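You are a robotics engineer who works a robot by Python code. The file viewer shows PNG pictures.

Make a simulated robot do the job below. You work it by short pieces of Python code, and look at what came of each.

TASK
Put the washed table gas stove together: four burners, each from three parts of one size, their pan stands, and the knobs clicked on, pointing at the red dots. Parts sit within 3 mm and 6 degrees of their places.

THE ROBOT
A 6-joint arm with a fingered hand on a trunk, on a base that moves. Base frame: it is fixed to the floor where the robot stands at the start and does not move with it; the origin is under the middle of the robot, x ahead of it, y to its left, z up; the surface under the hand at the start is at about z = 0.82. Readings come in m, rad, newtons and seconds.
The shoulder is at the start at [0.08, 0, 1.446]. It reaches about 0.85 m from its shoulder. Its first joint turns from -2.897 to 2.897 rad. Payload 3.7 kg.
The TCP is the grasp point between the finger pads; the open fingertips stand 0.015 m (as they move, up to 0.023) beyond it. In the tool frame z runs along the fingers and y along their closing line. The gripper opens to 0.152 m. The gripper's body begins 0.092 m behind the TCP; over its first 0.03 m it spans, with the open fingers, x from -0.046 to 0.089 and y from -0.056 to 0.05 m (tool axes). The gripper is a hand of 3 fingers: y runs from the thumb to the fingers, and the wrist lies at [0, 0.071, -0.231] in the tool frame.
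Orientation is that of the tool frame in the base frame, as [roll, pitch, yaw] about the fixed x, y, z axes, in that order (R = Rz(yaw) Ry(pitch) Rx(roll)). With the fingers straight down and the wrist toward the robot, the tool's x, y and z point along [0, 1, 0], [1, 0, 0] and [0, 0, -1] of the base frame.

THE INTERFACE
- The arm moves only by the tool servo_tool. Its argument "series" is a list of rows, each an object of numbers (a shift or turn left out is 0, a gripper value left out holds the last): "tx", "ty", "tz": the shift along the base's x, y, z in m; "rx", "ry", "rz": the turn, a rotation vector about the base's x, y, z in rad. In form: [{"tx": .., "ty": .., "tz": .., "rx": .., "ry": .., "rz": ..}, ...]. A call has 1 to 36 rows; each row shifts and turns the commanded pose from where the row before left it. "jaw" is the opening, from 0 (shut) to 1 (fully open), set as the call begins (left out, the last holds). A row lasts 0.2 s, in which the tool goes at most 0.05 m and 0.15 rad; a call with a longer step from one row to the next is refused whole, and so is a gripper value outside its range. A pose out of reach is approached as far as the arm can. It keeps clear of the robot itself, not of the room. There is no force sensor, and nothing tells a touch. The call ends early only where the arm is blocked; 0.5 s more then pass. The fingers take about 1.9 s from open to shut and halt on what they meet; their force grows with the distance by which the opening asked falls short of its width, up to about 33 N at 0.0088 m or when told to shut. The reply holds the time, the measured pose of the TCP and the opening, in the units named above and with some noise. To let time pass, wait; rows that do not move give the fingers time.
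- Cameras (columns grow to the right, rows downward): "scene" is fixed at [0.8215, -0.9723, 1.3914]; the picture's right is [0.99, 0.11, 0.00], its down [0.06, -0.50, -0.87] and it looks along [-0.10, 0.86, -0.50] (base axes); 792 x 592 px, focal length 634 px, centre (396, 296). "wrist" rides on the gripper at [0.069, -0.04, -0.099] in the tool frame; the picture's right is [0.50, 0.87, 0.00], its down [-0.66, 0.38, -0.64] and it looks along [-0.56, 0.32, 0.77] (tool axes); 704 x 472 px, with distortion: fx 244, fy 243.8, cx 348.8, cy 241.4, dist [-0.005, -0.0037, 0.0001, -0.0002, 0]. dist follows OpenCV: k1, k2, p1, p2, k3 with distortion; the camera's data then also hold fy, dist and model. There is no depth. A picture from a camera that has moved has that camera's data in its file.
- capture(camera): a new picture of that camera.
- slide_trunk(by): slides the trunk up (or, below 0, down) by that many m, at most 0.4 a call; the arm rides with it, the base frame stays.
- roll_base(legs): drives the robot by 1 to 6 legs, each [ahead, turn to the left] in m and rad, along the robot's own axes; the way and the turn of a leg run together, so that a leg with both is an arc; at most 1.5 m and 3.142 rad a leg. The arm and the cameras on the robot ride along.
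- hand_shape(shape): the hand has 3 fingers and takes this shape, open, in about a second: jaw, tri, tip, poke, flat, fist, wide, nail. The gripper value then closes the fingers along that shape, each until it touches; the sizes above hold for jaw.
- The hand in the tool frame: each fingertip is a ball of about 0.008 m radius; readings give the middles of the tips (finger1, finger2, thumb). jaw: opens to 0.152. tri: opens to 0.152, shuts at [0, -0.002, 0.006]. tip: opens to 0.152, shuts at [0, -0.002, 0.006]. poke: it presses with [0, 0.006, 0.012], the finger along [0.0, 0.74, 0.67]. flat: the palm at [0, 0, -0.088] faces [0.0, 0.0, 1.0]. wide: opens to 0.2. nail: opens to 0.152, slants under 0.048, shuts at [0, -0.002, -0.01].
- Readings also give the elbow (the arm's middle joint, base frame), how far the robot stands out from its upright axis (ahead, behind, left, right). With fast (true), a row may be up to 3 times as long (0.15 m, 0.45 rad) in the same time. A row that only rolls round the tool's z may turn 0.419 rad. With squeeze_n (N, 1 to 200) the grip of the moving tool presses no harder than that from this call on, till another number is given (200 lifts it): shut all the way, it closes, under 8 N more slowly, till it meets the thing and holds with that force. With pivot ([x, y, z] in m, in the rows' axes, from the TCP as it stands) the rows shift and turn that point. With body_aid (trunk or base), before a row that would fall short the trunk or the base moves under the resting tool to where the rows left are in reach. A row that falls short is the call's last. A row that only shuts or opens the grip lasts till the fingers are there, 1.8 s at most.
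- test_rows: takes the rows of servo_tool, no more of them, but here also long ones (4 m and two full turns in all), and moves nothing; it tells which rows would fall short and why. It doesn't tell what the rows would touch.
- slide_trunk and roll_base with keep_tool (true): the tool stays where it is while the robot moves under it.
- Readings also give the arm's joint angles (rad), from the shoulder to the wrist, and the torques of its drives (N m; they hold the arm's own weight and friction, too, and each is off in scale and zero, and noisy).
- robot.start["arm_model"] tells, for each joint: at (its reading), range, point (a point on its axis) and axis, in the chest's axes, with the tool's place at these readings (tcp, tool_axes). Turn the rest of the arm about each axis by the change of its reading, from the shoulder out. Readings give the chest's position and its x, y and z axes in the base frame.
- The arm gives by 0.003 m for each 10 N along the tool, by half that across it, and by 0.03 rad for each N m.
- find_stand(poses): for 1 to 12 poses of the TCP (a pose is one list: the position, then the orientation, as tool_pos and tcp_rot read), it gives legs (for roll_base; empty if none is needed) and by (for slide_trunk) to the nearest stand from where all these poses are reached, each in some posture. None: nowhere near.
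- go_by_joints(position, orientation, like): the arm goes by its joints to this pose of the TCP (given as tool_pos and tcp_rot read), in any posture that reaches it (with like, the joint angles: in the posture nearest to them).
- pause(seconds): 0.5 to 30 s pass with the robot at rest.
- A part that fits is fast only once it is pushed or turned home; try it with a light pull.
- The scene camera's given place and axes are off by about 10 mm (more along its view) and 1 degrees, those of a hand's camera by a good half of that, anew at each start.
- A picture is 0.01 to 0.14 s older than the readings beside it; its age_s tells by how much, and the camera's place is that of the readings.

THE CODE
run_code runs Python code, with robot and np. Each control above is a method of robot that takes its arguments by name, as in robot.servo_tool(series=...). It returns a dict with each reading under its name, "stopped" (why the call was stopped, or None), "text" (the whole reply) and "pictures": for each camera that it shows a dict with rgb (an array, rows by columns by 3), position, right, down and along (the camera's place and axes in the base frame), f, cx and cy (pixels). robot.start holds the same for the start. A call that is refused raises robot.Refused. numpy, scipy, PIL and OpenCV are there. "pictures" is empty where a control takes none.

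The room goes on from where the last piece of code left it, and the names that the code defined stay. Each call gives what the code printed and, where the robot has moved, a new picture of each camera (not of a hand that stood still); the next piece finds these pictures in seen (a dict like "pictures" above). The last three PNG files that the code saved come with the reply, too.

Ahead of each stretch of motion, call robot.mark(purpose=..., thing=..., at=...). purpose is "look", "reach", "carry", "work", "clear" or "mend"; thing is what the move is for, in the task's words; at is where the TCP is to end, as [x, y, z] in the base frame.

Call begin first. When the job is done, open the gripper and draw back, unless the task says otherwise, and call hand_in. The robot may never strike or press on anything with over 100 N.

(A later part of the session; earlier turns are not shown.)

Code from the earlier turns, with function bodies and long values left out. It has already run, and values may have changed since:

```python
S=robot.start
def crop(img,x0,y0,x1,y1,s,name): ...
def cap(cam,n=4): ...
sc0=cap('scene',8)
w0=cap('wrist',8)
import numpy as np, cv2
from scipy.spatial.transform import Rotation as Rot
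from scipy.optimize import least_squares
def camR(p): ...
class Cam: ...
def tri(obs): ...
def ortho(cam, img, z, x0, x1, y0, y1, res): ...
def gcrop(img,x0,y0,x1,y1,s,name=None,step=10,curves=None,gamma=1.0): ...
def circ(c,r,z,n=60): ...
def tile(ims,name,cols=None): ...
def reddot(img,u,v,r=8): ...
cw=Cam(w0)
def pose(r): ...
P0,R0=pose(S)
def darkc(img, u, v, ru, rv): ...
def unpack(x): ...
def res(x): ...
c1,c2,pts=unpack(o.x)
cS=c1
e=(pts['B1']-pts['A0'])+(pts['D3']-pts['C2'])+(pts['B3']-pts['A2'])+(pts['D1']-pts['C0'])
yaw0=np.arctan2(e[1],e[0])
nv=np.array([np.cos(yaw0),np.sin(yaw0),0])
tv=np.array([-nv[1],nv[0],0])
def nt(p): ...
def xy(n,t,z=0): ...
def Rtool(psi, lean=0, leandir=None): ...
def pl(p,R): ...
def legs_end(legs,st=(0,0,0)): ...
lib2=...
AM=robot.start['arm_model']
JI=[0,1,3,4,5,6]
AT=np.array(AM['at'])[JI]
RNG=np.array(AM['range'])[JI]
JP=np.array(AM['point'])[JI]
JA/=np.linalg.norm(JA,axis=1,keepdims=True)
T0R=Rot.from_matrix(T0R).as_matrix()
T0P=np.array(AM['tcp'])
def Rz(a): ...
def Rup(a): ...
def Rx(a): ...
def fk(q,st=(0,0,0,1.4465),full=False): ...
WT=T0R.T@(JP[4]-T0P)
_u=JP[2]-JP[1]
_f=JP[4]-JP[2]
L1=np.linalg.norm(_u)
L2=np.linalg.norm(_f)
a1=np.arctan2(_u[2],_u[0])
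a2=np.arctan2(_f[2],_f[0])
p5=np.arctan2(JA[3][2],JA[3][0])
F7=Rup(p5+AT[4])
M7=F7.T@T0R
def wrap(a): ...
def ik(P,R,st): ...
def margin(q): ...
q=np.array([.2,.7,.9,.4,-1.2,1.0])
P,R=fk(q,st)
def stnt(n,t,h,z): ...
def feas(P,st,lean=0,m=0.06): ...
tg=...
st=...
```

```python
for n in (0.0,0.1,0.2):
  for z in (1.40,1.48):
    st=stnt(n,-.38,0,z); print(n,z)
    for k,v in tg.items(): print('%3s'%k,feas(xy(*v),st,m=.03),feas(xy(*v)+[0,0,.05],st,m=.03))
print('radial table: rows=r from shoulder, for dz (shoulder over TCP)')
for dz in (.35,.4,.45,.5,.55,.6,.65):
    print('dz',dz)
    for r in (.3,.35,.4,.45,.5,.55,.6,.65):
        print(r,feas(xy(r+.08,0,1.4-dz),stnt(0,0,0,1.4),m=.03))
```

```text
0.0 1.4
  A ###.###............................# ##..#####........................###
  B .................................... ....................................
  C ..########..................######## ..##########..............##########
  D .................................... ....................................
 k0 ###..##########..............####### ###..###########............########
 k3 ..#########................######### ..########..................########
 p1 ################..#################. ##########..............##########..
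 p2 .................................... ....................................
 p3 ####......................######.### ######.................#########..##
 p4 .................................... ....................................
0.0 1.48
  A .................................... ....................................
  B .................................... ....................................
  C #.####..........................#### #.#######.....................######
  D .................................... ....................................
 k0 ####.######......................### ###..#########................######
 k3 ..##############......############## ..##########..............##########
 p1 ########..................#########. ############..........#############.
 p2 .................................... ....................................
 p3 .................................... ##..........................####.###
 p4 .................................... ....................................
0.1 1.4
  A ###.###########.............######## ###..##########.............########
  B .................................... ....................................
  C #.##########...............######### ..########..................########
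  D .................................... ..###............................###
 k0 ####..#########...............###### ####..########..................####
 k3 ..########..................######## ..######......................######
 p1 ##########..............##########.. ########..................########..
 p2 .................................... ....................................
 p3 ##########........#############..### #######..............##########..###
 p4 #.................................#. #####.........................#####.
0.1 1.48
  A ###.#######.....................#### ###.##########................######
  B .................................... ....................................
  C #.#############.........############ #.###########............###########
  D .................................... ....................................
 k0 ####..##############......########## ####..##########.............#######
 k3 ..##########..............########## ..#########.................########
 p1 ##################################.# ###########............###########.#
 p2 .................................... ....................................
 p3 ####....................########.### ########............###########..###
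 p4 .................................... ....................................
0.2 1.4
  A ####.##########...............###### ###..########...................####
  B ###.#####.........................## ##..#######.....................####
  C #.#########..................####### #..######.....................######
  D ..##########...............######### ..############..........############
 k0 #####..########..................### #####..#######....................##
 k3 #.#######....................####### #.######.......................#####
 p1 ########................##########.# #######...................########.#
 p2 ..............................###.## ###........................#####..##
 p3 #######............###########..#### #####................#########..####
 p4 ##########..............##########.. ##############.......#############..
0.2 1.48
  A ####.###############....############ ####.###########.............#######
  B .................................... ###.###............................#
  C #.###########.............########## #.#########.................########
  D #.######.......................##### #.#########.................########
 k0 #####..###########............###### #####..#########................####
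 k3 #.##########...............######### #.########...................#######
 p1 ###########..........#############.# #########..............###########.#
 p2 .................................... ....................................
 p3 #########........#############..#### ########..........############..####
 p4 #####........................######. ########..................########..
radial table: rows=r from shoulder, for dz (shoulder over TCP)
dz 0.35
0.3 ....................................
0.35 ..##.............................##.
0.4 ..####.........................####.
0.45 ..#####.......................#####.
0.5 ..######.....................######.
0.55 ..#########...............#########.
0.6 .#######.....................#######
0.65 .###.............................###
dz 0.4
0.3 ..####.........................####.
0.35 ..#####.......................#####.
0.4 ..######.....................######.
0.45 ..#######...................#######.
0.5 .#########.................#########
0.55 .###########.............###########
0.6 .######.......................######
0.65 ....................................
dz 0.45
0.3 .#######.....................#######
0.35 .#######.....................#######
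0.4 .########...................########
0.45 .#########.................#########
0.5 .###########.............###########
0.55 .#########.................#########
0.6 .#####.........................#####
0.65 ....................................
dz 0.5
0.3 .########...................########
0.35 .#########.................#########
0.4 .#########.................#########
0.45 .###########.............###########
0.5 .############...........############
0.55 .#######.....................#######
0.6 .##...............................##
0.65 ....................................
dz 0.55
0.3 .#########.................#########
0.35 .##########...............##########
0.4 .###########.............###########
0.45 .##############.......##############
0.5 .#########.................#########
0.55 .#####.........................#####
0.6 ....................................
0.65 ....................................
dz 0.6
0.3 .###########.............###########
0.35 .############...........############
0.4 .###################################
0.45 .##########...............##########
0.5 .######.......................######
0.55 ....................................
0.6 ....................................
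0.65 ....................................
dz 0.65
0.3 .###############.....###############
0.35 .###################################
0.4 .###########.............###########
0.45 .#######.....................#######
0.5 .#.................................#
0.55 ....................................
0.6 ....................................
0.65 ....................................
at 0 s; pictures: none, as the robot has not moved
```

```python
lib3='''
def jq(r): return np.array(r['joint angles'])[JI]
def stance(r):
    c=r['chest position']; ax=r['chest axes'][0]; return (c[0],c[1],np.arctan2(ax[1],ax[0]),c[2])
def rows_of(poses,P,R):
    rows=[]
    for p,r in poses:
        d=p-P; w=Rot.from_matrix(r@R.T).as_rotvec(); P,R=p,r
        rows.append(dict(zip(['tx','ty','tz','rx','ry','rz'],[round(float(v),6) for v in np.r_[d,w]])))
    return rows
def resample(dense,v=0.045,w=0.135,vend=0.012,vstart=0.015,acc=0.014):
    # dense list of (P,R); time the path with ease in / ease out
    n=len(dense); ds=np.array([max(np.linalg.norm(dense[i+1][0]-dense[i][0]),v/w*np.linalg.norm(Rot.from_matrix(dense[i+1][1]@dense[i][1].T).as_rotvec()),1e-9) for i in range(n-1)])
    s=np.r_[0,np.cumsum(ds)]; sm=(s[1:]+s[:-1])/2
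    vel=np.minimum(v,np.minimum(np.sqrt(vstart**2+2*acc*sm),np.sqrt(vend**2+2*acc*(s[-1]-sm))))
    T=np.r_[0,np.cumsum(ds/vel)]; N=max(1,int(np.ceil(T[-1]))); out=[]
    for k in range(1,N+1):
        x=np.interp(k*T[-1]/N,T,np.arange(n)); i=min(int(x),n-2); f=x-i
        out.append((dense[i][0]*(1-f)+dense[i+1][0]*f, Rot.from_rotvec(f*Rot.from_matrix(dense[i+1][1]@dense[i][1].T).as_rotvec()).as_matrix()@dense[i][1]))
    return out
def line(P0,R0,P1,R1,n=40):
    w=Rot.from_matrix(R1@R0.T).as_rotvec()
    return [(P0+(P1-P0)*f,Rot.from_rotvec(w*f).as_matrix()@R0) for f in np.linspace(0,1,n)]
def check(poses,st,verbose=False):
    worst=9; Dm=0; qs=[]
    for p,r in poses:
        sol,D=ik(p,r,st); Dm=max(Dm,D)
        if not sol: worst=-9; qs.append(None); 
        else: qs.append(sol[0]); worst=min(worst,margin(sol[0]).min())
        if verbose: print(nt(p),round(p[2],3),round(D,3),qs[-1])
    return round(worst,3),round(Dm,3)
def tipsw(P,R,gap=0.152):
    r=gap/2+.008; a=np.radians([30,150,270]); return np.stack([r*np.cos(a),r*np.sin(a),np.full(3,.006)],-1)@R.T+P
'''
open('lib3.py','w').write(lib3); exec(lib3)
st=(0,0,0,1.4465); qa=jq(S)
print(fk(qa,st)[0],P0)
Pl=xy(.29,-.20,.96); Rl=Rtool(yaw0+np.radians(62))
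sol,D=ik(Pl,Rl,st); print(sol,D,margin(sol[0]))
qb=sol[0]
dense=[]
for f in np.linspace(0,1,60):
    q=qa+(qb-qa)*f; p,r=fk(q,st); dense.append((p+(P0-fk(qa,st)[0])*(1-f),r))
ps=resample(dense)
for p,r in ps: print(nt(p),p[2].round(3),tipsw(p,r)[:,2].min().round(3),np.degrees(np.arccos(-r[2,2])).round(1))
print(nt(cw.onz(np.array([[95,215],[60,190],[20,180.],[97,283]]),0)))
```

```text
[0.5385 0.     0.9244] [ 0.5394 -0.0006  0.9229]
[array([ 0.1205, -0.0374,  2.0744, -0.7661, -1.9587, -1.8429]), array([ 0.1205, -0.0374,  2.0744,  2.3755,  1.9587,  1.2987])] 0.37347183210239515 [2.7418 1.1145 0.4912 2.0963 0.0484 1.1591]
[ 0.5152 -0.1678] 0.918 0.91 1.9
[ 0.5159 -0.1724] 0.911 0.899 4.6
[ 0.5135 -0.1775] 0.905 0.889 7.5
[ 0.5072 -0.1819] 0.901 0.881 9.8
[ 0.4967 -0.1857] 0.899 0.876 11.4
[ 0.4817 -0.1891] 0.899 0.875 12.3
[ 0.4621 -0.192 ] 0.901 0.877 12.4
[ 0.4377 -0.1945] 0.906 0.883 11.7
[ 0.4084 -0.1967] 0.914 0.894 10.1
[ 0.3741 -0.1985] 0.925 0.909 7.6
[ 0.3361 -0.1997] 0.94 0.928 4.3
[ 0.307  -0.2001] 0.952 0.944 1.6
[ 0.29 -0.2 ] 0.96 0.954 0.0
[[-0.6177 -1.0317]
 [-0.7222 -0.9089]
 [-0.8853 -0.8898]
 [-0.8413 -1.6209]]
at 0 s; pictures: none, as the robot has not moved
```

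```python
lib4='''
def _rod(ax,th):
    K=np.array([[0,-ax[2],ax[1]],[ax[2],0,-ax[0]],[-ax[1],ax[0],0]])
    return np.eye(3)+np.sin(th)[:,None,None]*K+(1-np.cos(th))[:,None,None]*(K@K)
def fkv(Q,st):
    n=len(Q); R=np.tile(Rz(st[2]),(n,1,1)); p=np.tile([st[0],st[1],st[3]],(n,1)).astype(float)
    for i in range(6):
        Ri=_rod(JA[i],Q[:,i]-AT[i]); p=p+np.einsum('nij,nj->ni',R,JP[i]-Ri@JP[i]); R=R@Ri
    return p+R@T0P,R@T0R
def optpath(Pa,Ra,Pb,Rb,st,zmin,gap=0.152,N=16,wt=0.02,drop=0.0,m=0.05):
    # zmin: floor for the lowest point (number or function of the points)
    qa=ik(Pa,Ra,st)[0][0]; qb=ik(Pb,Rb,st)[0][0]; f=np.linspace(0,1,N)
    r=gap/2+.008; a=np.radians([30,150,270]); T=np.stack([r*np.cos(a),r*np.sin(a),np.full(3,.015)],-1); T=np.r_[T,[[0,0,.015+drop]]]
    zf=zmin if callable(zmin) else (lambda X: np.full(X.shape[:-1],zmin))
    def clear(p,R):
        X=p[:,None]+np.einsum('nij,kj->nki',R,T); return X[...,2]-zf(X)
    ca=min(clear(Pa[None],Ra[None]).min(),0); cb=min(clear(Pb[None],Rb[None]).min(),0)
    allow=ca*np.clip(1-f/.2,0,1)+cb*np.clip(1-(1-f)/.2,0,1)
    mm=np.minimum(m,np.minimum(margin(qa)[None]+f[:,None]*.4,margin(qb)[None]+(1-f[:,None])*.4))
    def rs(x):
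        Q=np.r_[[qa],x.reshape(-1,6),[qb]]; p,R=fkv(Q,st)
        lim=np.minimum(np.minimum(Q-RNG[:,0],RNG[:,1]-Q)-mm,0); el=np.minimum(Q[:,2]-min(.45,qa[2],qb[2]),0)
        return np.concatenate([np.diff(p,axis=0).ravel(),2*np.diff(p,2,axis=0).ravel(),.15*np.diff(R,axis=0).ravel(),.3*np.diff(R,2,axis=0).ravel(),.06*np.diff(Q,axis=0).ravel(),.15*np.diff(Q,2,axis=0).ravel(),
            3*lim.ravel(),el,10*np.minimum(clear(p,R)-allow[:,None],0).ravel(),wt*R[:,:2,2].ravel()])
    Q0=qa+(qb-qa)*f[:,None]
    o=least_squares(rs,Q0[1:-1].ravel(),max_nfev=80); Q=np.r_[[qa],o.x.reshape(-1,6),[qb]]
    from scipy.interpolate import CubicSpline
    g=np.linspace(0,1,120); p,R=fkv(CubicSpline(f,Q)(g),st)
    p=p+(Pa-p[0])*(1-g[:,None])+(Pb-p[-1])*g[:,None]; R[0]=Ra; R[-1]=Rb
    return list(zip(p,R))
def show(ps,st,gap=.152):
    for p,r in ps:
        s,D=ik(p,r,st); print(nt(p),'z %.3f tip %.3f tilt %.1f psi %.0f'%(p[2],tipsw(p,r,gap)[:,2].min()-.009,np.degrees(np.arccos(min(1,-r[2,2]))),np.degrees(wrap(np.arctan2(r[1,1],r[0,1])-yaw0))),'D %.3f'%D,(s[0].round(2),margin(s[0]).min().round(2)) if s else None)
'''
open('lib4.py','w').write(lib4); exec(lib4)
Pl=xy(.29,-.20,.95); Rl=Rtool(yaw0+np.radians(65))
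Rc0=Rtool(0); Pc0=P0.copy()
ps=resample(optpath(Pc0,Rc0,Pl,Rl,st,.925)); show(ps,st)
rows=rows_of(ps,Pc0,Rc0)
print(robot.test_rows(series=rows)['text'])
```

```text
[ 0.5158 -0.1723] z 0.926 tip 0.910 tilt 0.5 psi -14 D 0.606 (array([ 0.01,  0.91,  0.36, -0.05, -1.96, -0.07]), np.float64(0.04))
[ 0.5179 -0.184 ] z 0.931 tip 0.914 tilt 1.0 psi -9 D 0.606 (array([ 0.01,  0.93,  0.36, -0.12, -1.96, -0.18]), np.float64(0.05))
[ 0.5184 -0.1983] z 0.937 tip 0.920 tilt 1.0 psi -1 D 0.606 (array([ 0.02,  0.93,  0.38, -0.21, -1.96, -0.32]), np.float64(0.05))
[ 0.5168 -0.2119] z 0.941 tip 0.925 tilt 0.7 psi 6 D 0.605 (array([ 0.03,  0.92,  0.42, -0.3 , -1.96, -0.47]), np.float64(0.05))
[ 0.5129 -0.2244] z 0.942 tip 0.926 tilt 0.5 psi 13 D 0.602 (array([ 0.04,  0.88,  0.5 , -0.39, -1.96, -0.62]), np.float64(0.05))
[ 0.5063 -0.2356] z 0.941 tip 0.926 tilt 0.2 psi 21 D 0.597 (array([ 0.05,  0.83,  0.61, -0.47, -1.96, -0.78]), np.float64(0.05))
[ 0.4961 -0.2447] z 0.940 tip 0.925 tilt 0.1 psi 28 D 0.586 (array([ 0.06,  0.75,  0.77, -0.55, -1.96, -0.95]), np.float64(0.05))
[ 0.4798 -0.2505] z 0.940 tip 0.925 tilt 0.0 psi 35 D 0.569 (array([ 0.07,  0.65,  0.96, -0.62, -1.96, -1.13]), np.float64(0.05))
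[ 0.4533 -0.2502] z 0.940 tip 0.925 tilt 0.1 psi 42 D 0.541 (array([ 0.08,  0.52,  1.19, -0.68, -1.96, -1.32]), np.float64(0.05))
[ 0.414  -0.2416] z 0.941 tip 0.926 tilt 0.1 psi 49 D 0.500 (array([ 0.09,  0.37,  1.46, -0.72, -1.96, -1.5 ]), np.float64(0.05))
[ 0.3735 -0.2291] z 0.943 tip 0.928 tilt 0.1 psi 55 D 0.458 (array([ 0.1 ,  0.22,  1.68, -0.74, -1.95, -1.64]), np.float64(0.06))
[ 0.3349 -0.2159] z 0.946 tip 0.931 tilt 0.1 psi 60 D 0.420 (array([ 0.11,  0.09,  1.87, -0.75, -1.93, -1.75]), np.float64(0.07))
[ 0.3066 -0.2059] z 0.948 tip 0.933 tilt 0.0 psi 63 D 0.393 (array([ 0.12, -0.  ,  1.99, -0.75, -1.91, -1.81]), np.float64(0.09))
[ 0.29 -0.2 ] z 0.950 tip 0.935 tilt 0.0 psi 65 D 0.378 (array([ 0.12, -0.06,  2.06, -0.75, -1.9 , -1.85]), np.float64(0.11))
every row is in reach
fingertips at the last pose, as now bent (base frame): [[0.269, -0.051, 0.944], [0.414, -0.069, 0.944], [0.325, -0.185, 0.944]]
at 0 s; pictures: scene, wrist
```

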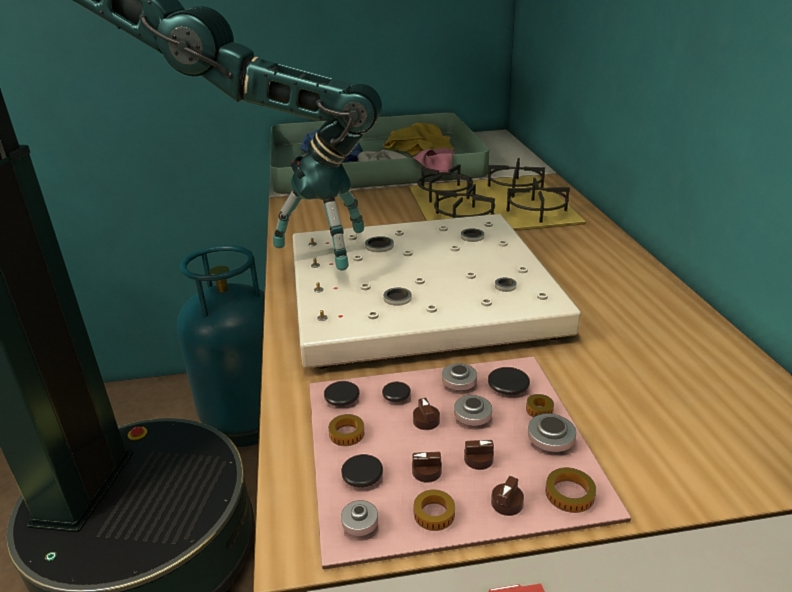

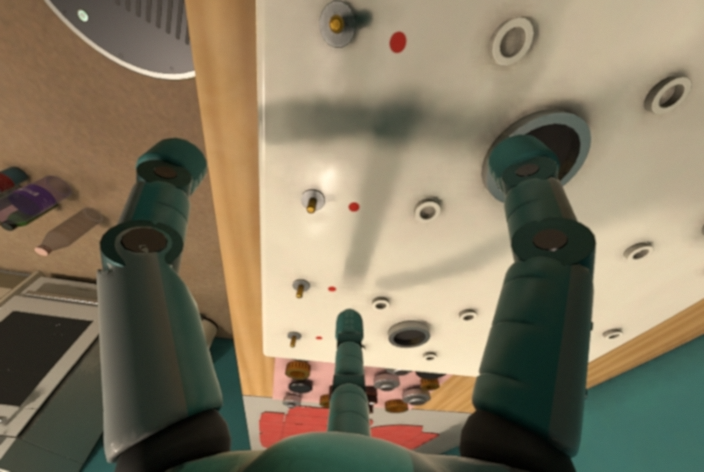

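```python
LOG=[]; VIEWS={}
G={'P':Pc0.copy(),'R':Rc0.copy(),'r':S}
def note_r(r,tag=''):
    G['r']={k:v for k,v in r.items() if k!='pictures'}; LOG.append((tag,G['r'],G['P'].copy(),G['R'].copy()))
    P,R=pose(r); e=Rot.from_matrix(R@G['R'].T).as_rotvec()
    print(tag,'t',r['t'],'stopped',r['stopped'],'nt',nt(P),'z %.4f'%P[2],'err mm',((P-G['P'])*1e3).round(1),'rot mrad',(e*1e3).round(1),'gap',r['finger_gap'],'chest z',r['chest position'][2])
def run(ps,tag='',gap=None,pad=0,**kw):
    rows=rows_of(ps,G['P'],G['R'])+[{'tx':0.0}]*pad
    if gap is not None: kw['jaw']=float(np.clip(gap/G.get('full',0.152),0,1))
    r=robot.servo_tool(series=rows,**kw)
    if ps: G['P'],G['R']=ps[-1][0].copy(),ps[-1][1].copy()
    note_r(r,tag); G['last']=r
    if r['stopped']: print(r['text'])
    return r
robot.mark(purpose='look',thing='room for the base under the counter',at=[float(v) for v in Pl])
r=run(ps,'tuck')
print(r['text']); print(r['pictures'].keys())
```

```text
tuck t 3.3 stopped None nt [ 0.2898 -0.1987] z 0.9503 err mm [-0.6  1.2  0.3] rot mrad [ 1.2 -3.2 -0.5] gap 0.1518 chest z 1.4469
t: 3.3
tool_pos: [0.3365, -0.1011, 0.9503]
tcp_rot: [3.14, 0.003, 3.014]
finger_gap: 0.1518
shape: jaw
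fingertips: [[0.0737, 0.0422, 0.0053], [-0.0728, 0.0421, 0.0061], [-0.0005, -0.0834, 0.006]]
joint angles: [0.119, -0.059, 0.0, 2.063, -0.745, -1.901, -1.85]
joint torques: [0.95, 5.26, -0.04, 5.09, -0.68, -0.05, -0.07]
elbow: [0.0919, -0.0049, 1.1022]
joints allow a turn about the tool's z of: [0.175, -1.222]
trunk travel left (down, up): [-0.806, 0.034]
robot x, y, heading: [-0.002, 0.0038, 0.001]
stands out: [0.426, 0.268, 0.304, 0.304]
chest position: [-0.0014, -0.0003, 1.4469]
chest axes: [[1.0, 0.0, 0.0003], [0.0, 1.0, 0.0], [-0.0003, 0.0, 1.0]]
dict_keys([])
at 3 s; pictures: scene, wrist
```

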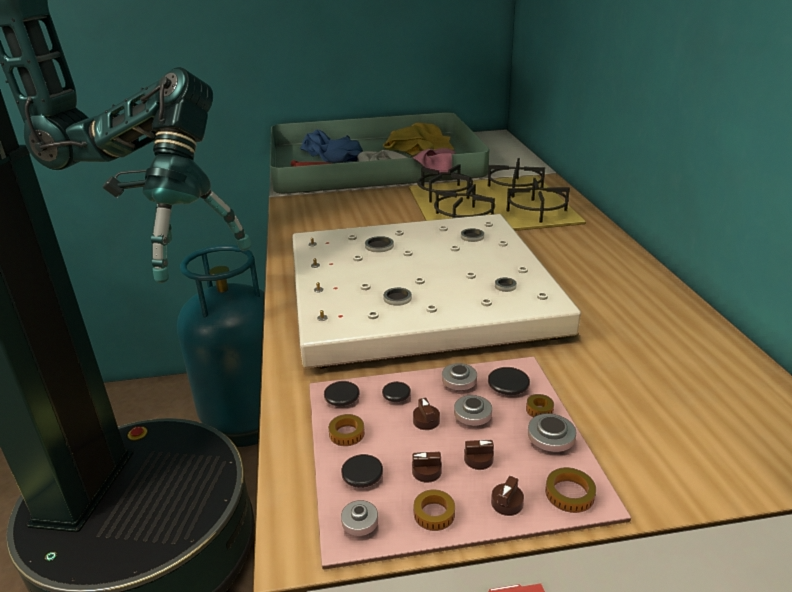

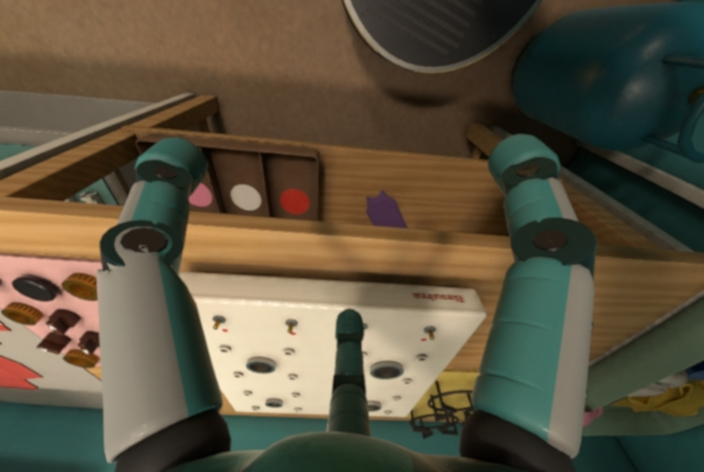

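```python
def view(name,n=3,scene=0):
    p=cap('wrist',n); p['read']=G['r']; p['Pc']=G['P'].copy(); p['Rc']=G['R'].copy(); p['stand']=G.get('stand',0); VIEWS[name]=p
    if scene: p['scene']=cap('scene',scene)
    return p
w0['read']={k:v for k,v in S.items() if k!='pictures'}; w0['Pc']=P0; w0['Rc']=R0; w0['stand']=0; w0['scene']=sc0; VIEWS['v0']=w0
v1=view('v1',4,scene=8)
print({k:v for k,v in v1.items() if k in('position','right','down','along')})
P,R=pose(G['r']); c=Cam(v1); print((R.T@c.R).T, R.T@(c.pos-P))
im=gcrop(v1['f32'],0,0,704,300,2.2,None,step=0,gamma=.6).rotate(180); im.save('a.png')
gcrop(v1['f32'],100,60,600,260,3,'b.png',step=20,gamma=.55)
```

```text
{'position': array([ 0.2629, -0.1329,  1.0497]), 'right': array([-0.3866,  0.9222, -0.0015]), 'down': array([0.7026, 0.2957, 0.6472]), 'along': array([ 0.5974,  0.2492, -0.7623])}
[[ 0.5009  0.8655  0.0014]
 [-0.6612  0.3837 -0.6446]
 [-0.5585  0.3219  0.7645]] [ 0.0687 -0.0407 -0.0997]
at 3 s; pictures: a.png, b.png
```

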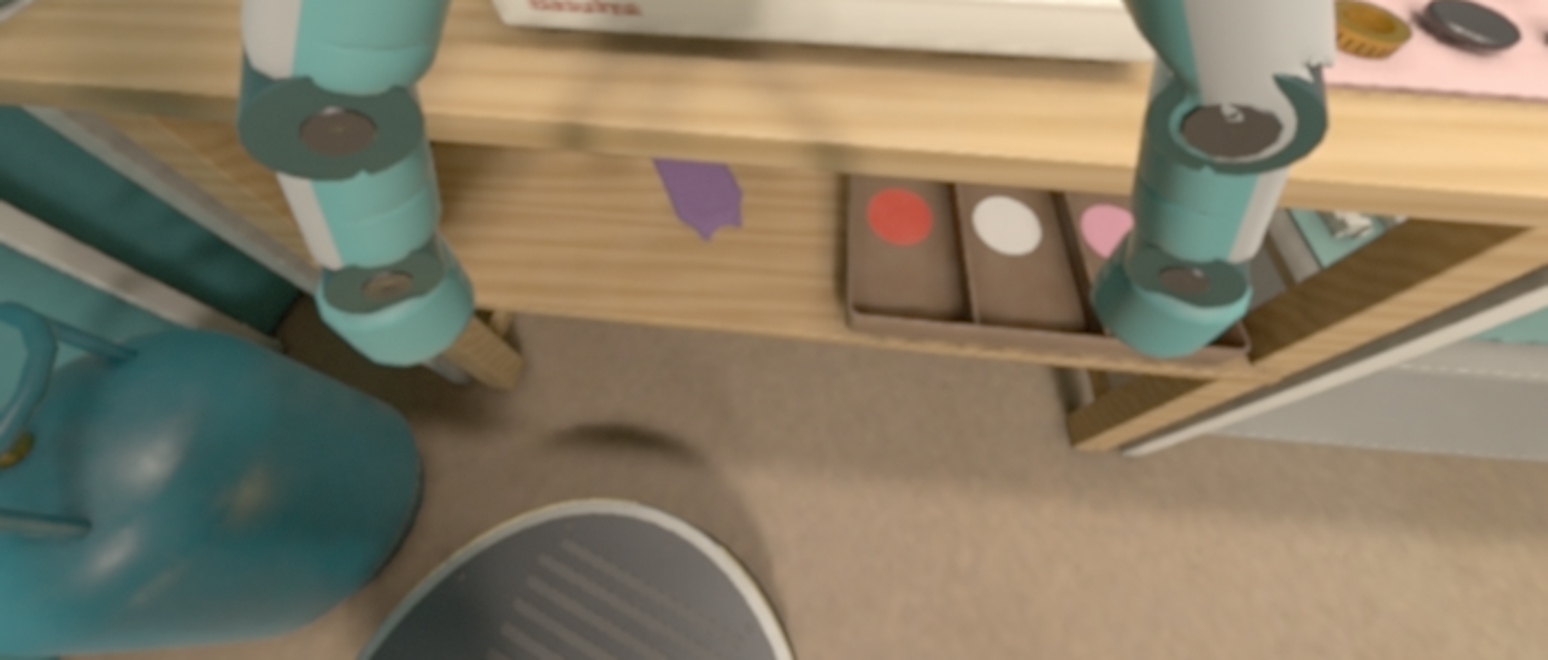

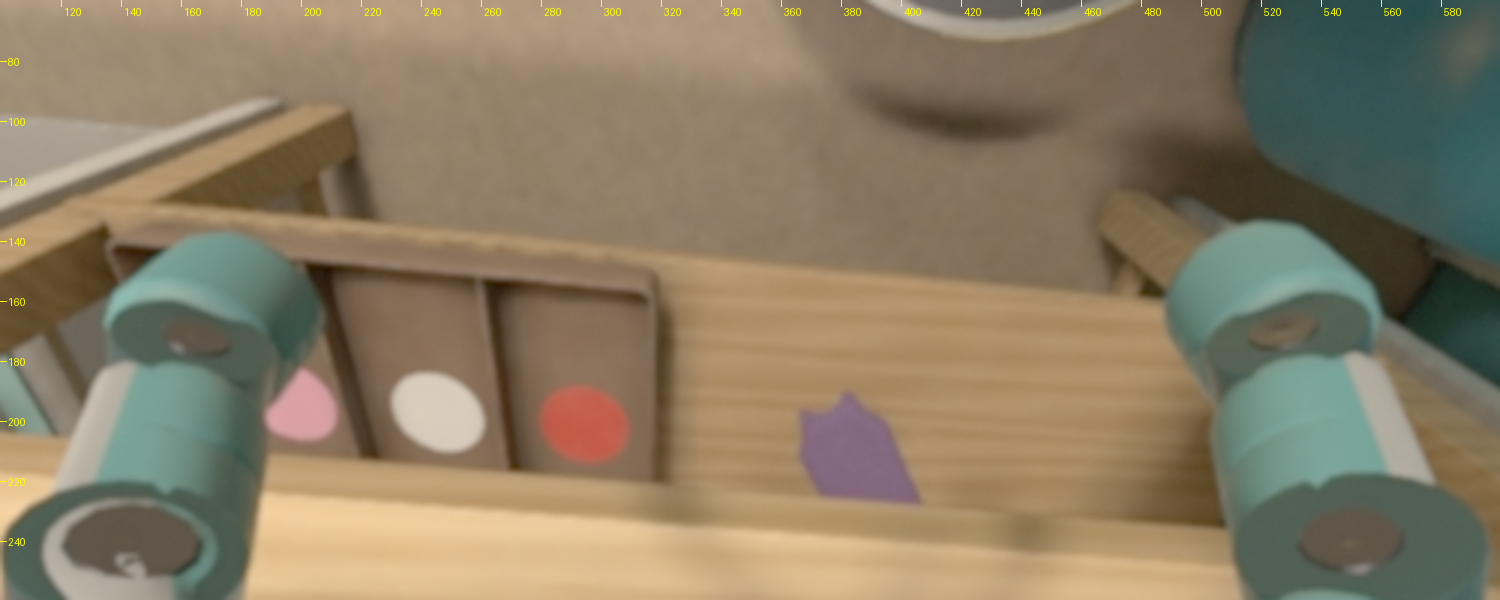

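```python
c=Cam(v1)
for nm,uv in [('legR front in',(216,96)),('legR back in',(219,112)),('legR front out',(198,94)),('legL front in',(471,123)),('legL back in',(466,137)),('legL fo',(482,124)),('cyl',(513,80)),('cyl2',(520,108))]:
    print(nm,nt(c.onz(uv,0)))
for uv in [(150,128),(240,136),(330,145),(400,152),(480,159)]:
    d=c.ray(uv); print(uv,[ (n,(c.pos+d*((n-c.pos@nv)/(d@nv)))[2].round(3)) for n in (.40,.41,.42,.43)], nt(c.onz(uv,.35)))
for uv in [(250,223),(400,235),(480,242),(250,212),(400,226),(480,233)]:
    d=c.ray(uv); print('top',uv,[ (n,(c.pos+d*((n-c.pos@nv)/(d@nv)))[2].round(3)) for n in (.39,.40)])
# base rim height from both cameras
rimS=np.array([[7,545],[20,575],[80,591],[140,578],[200,543],[235,505],[243,470],[228,438],[200,422],[165,418],[125,424],[20,502]],float)
rimW=np.array([[343,2],[350,25],[370,50],[400,68],[430,73],[470,63],[500,45],[530,16]],float)
for z in (.2,.22,.24,.26,.28,.3):
    a=cS.onz(rimS,z); b=c.onz(rimW,z); print(z,np.hypot(a[:,0],a[:,1]).round(3),np.hypot(b[:,0],b[:,1]).round(3))
```

```text
legR front in [ 0.4271 -0.6904]
legR back in [ 0.4823 -0.6928]
legR front out [ 0.4259 -0.7562]
legL front in [0.4345 0.3027]
legL back in [0.4887 0.3041]
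legL fo [0.434  0.3483]
cyl [0.279 0.396]
cyl2 [0.3642 0.4702]
(150, 128) [(0.4, np.float64(0.489)), (0.41, np.float64(0.46)), (0.42, np.float64(0.431)), (0.43, np.float64(0.401))] [ 0.4473 -0.7283]
(240, 136) [(0.4, np.float64(0.492)), (0.41, np.float64(0.462)), (0.42, np.float64(0.433)), (0.43, np.float64(0.404))] [ 0.4483 -0.4879]
(330, 145) [(0.4, np.float64(0.499)), (0.41, np.float64(0.47)), (0.42, np.float64(0.441)), (0.43, np.float64(0.412))] [ 0.4512 -0.2396]
(400, 152) [(0.4, np.float64(0.503)), (0.41, np.float64(0.474)), (0.42, np.float64(0.446)), (0.43, np.float64(0.417))] [ 0.4532 -0.0387]
(480, 159) [(0.4, np.float64(0.501)), (0.41, np.float64(0.472)), (0.42, np.float64(0.443)), (0.43, np.float64(0.414))] [0.4522 0.1992]
top (250, 223) [(0.39, np.float64(0.815)), (0.4, np.float64(0.802))]
top (400, 235) [(0.39, np.float64(0.818)), (0.4, np.float64(0.805))]
top (480, 242) [(0.39, np.float64(0.821)), (0.4, np.float64(0.808))]
top (250, 212) [(0.39, np.float64(0.793)), (0.4, np.float64(0.779))]
top (400, 226) [(0.39, np.float64(0.8)), (0.4, np.float64(0.786))]
top (480, 233) [(0.39, np.float64(0.802)), (0.4, np.float64(0.788))]
0.2 [0.271 0.259 0.232 0.22  0.225 0.25  0.267 0.289 0.307 0.317 0.321 0.284] [0.271 0.28  0.278 0.274 0.274 0.276 0.28  0.284]
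0.22 [0.265 0.261 0.245 0.238 0.241 0.258 0.267 0.278 0.288 0.293 0.294 0.267] [0.271 0.28  0.278 0.273 0.272 0.271 0.274 0.275]
0.24 [0.26  0.265 0.259 0.255 0.256 0.267 0.268 0.268 0.27  0.269 0.268 0.252] [0.272 0.28  0.278 0.273 0.27  0.267 0.267 0.267]
0.26 [0.257 0.27  0.273 0.273 0.272 0.277 0.271 0.26  0.253 0.246 0.241 0.238] [0.272 0.281 0.278 0.272 0.268 0.263 0.261 0.258]
0.28 [0.256 0.276 0.288 0.29  0.289 0.289 0.275 0.254 0.238 0.223 0.215 0.227] [0.272 0.281 0.279 0.272 0.266 0.259 0.255 0.25 ]
0.3 [0.256 0.284 0.303 0.308 0.305 0.301 0.281 0.25  0.224 0.202 0.189 0.217] [0.273 0.281 0.279 0.272 0.265 0.255 0.249 0.242]
at 3 s; pictures: none, as the robot has not moved
```

```python
scA=(sc0['f32']+v1['scene']['f32'])/2
gcrop(scA,315,370,455,490,11,'a.png')
gcrop(scA,430,355,590,475,9.5,'b.png')
gcrop(scA,330,440,610,545,5.6,'c.png')
```

```text
at 3 s; pictures: a.png, b.png, c.png
```

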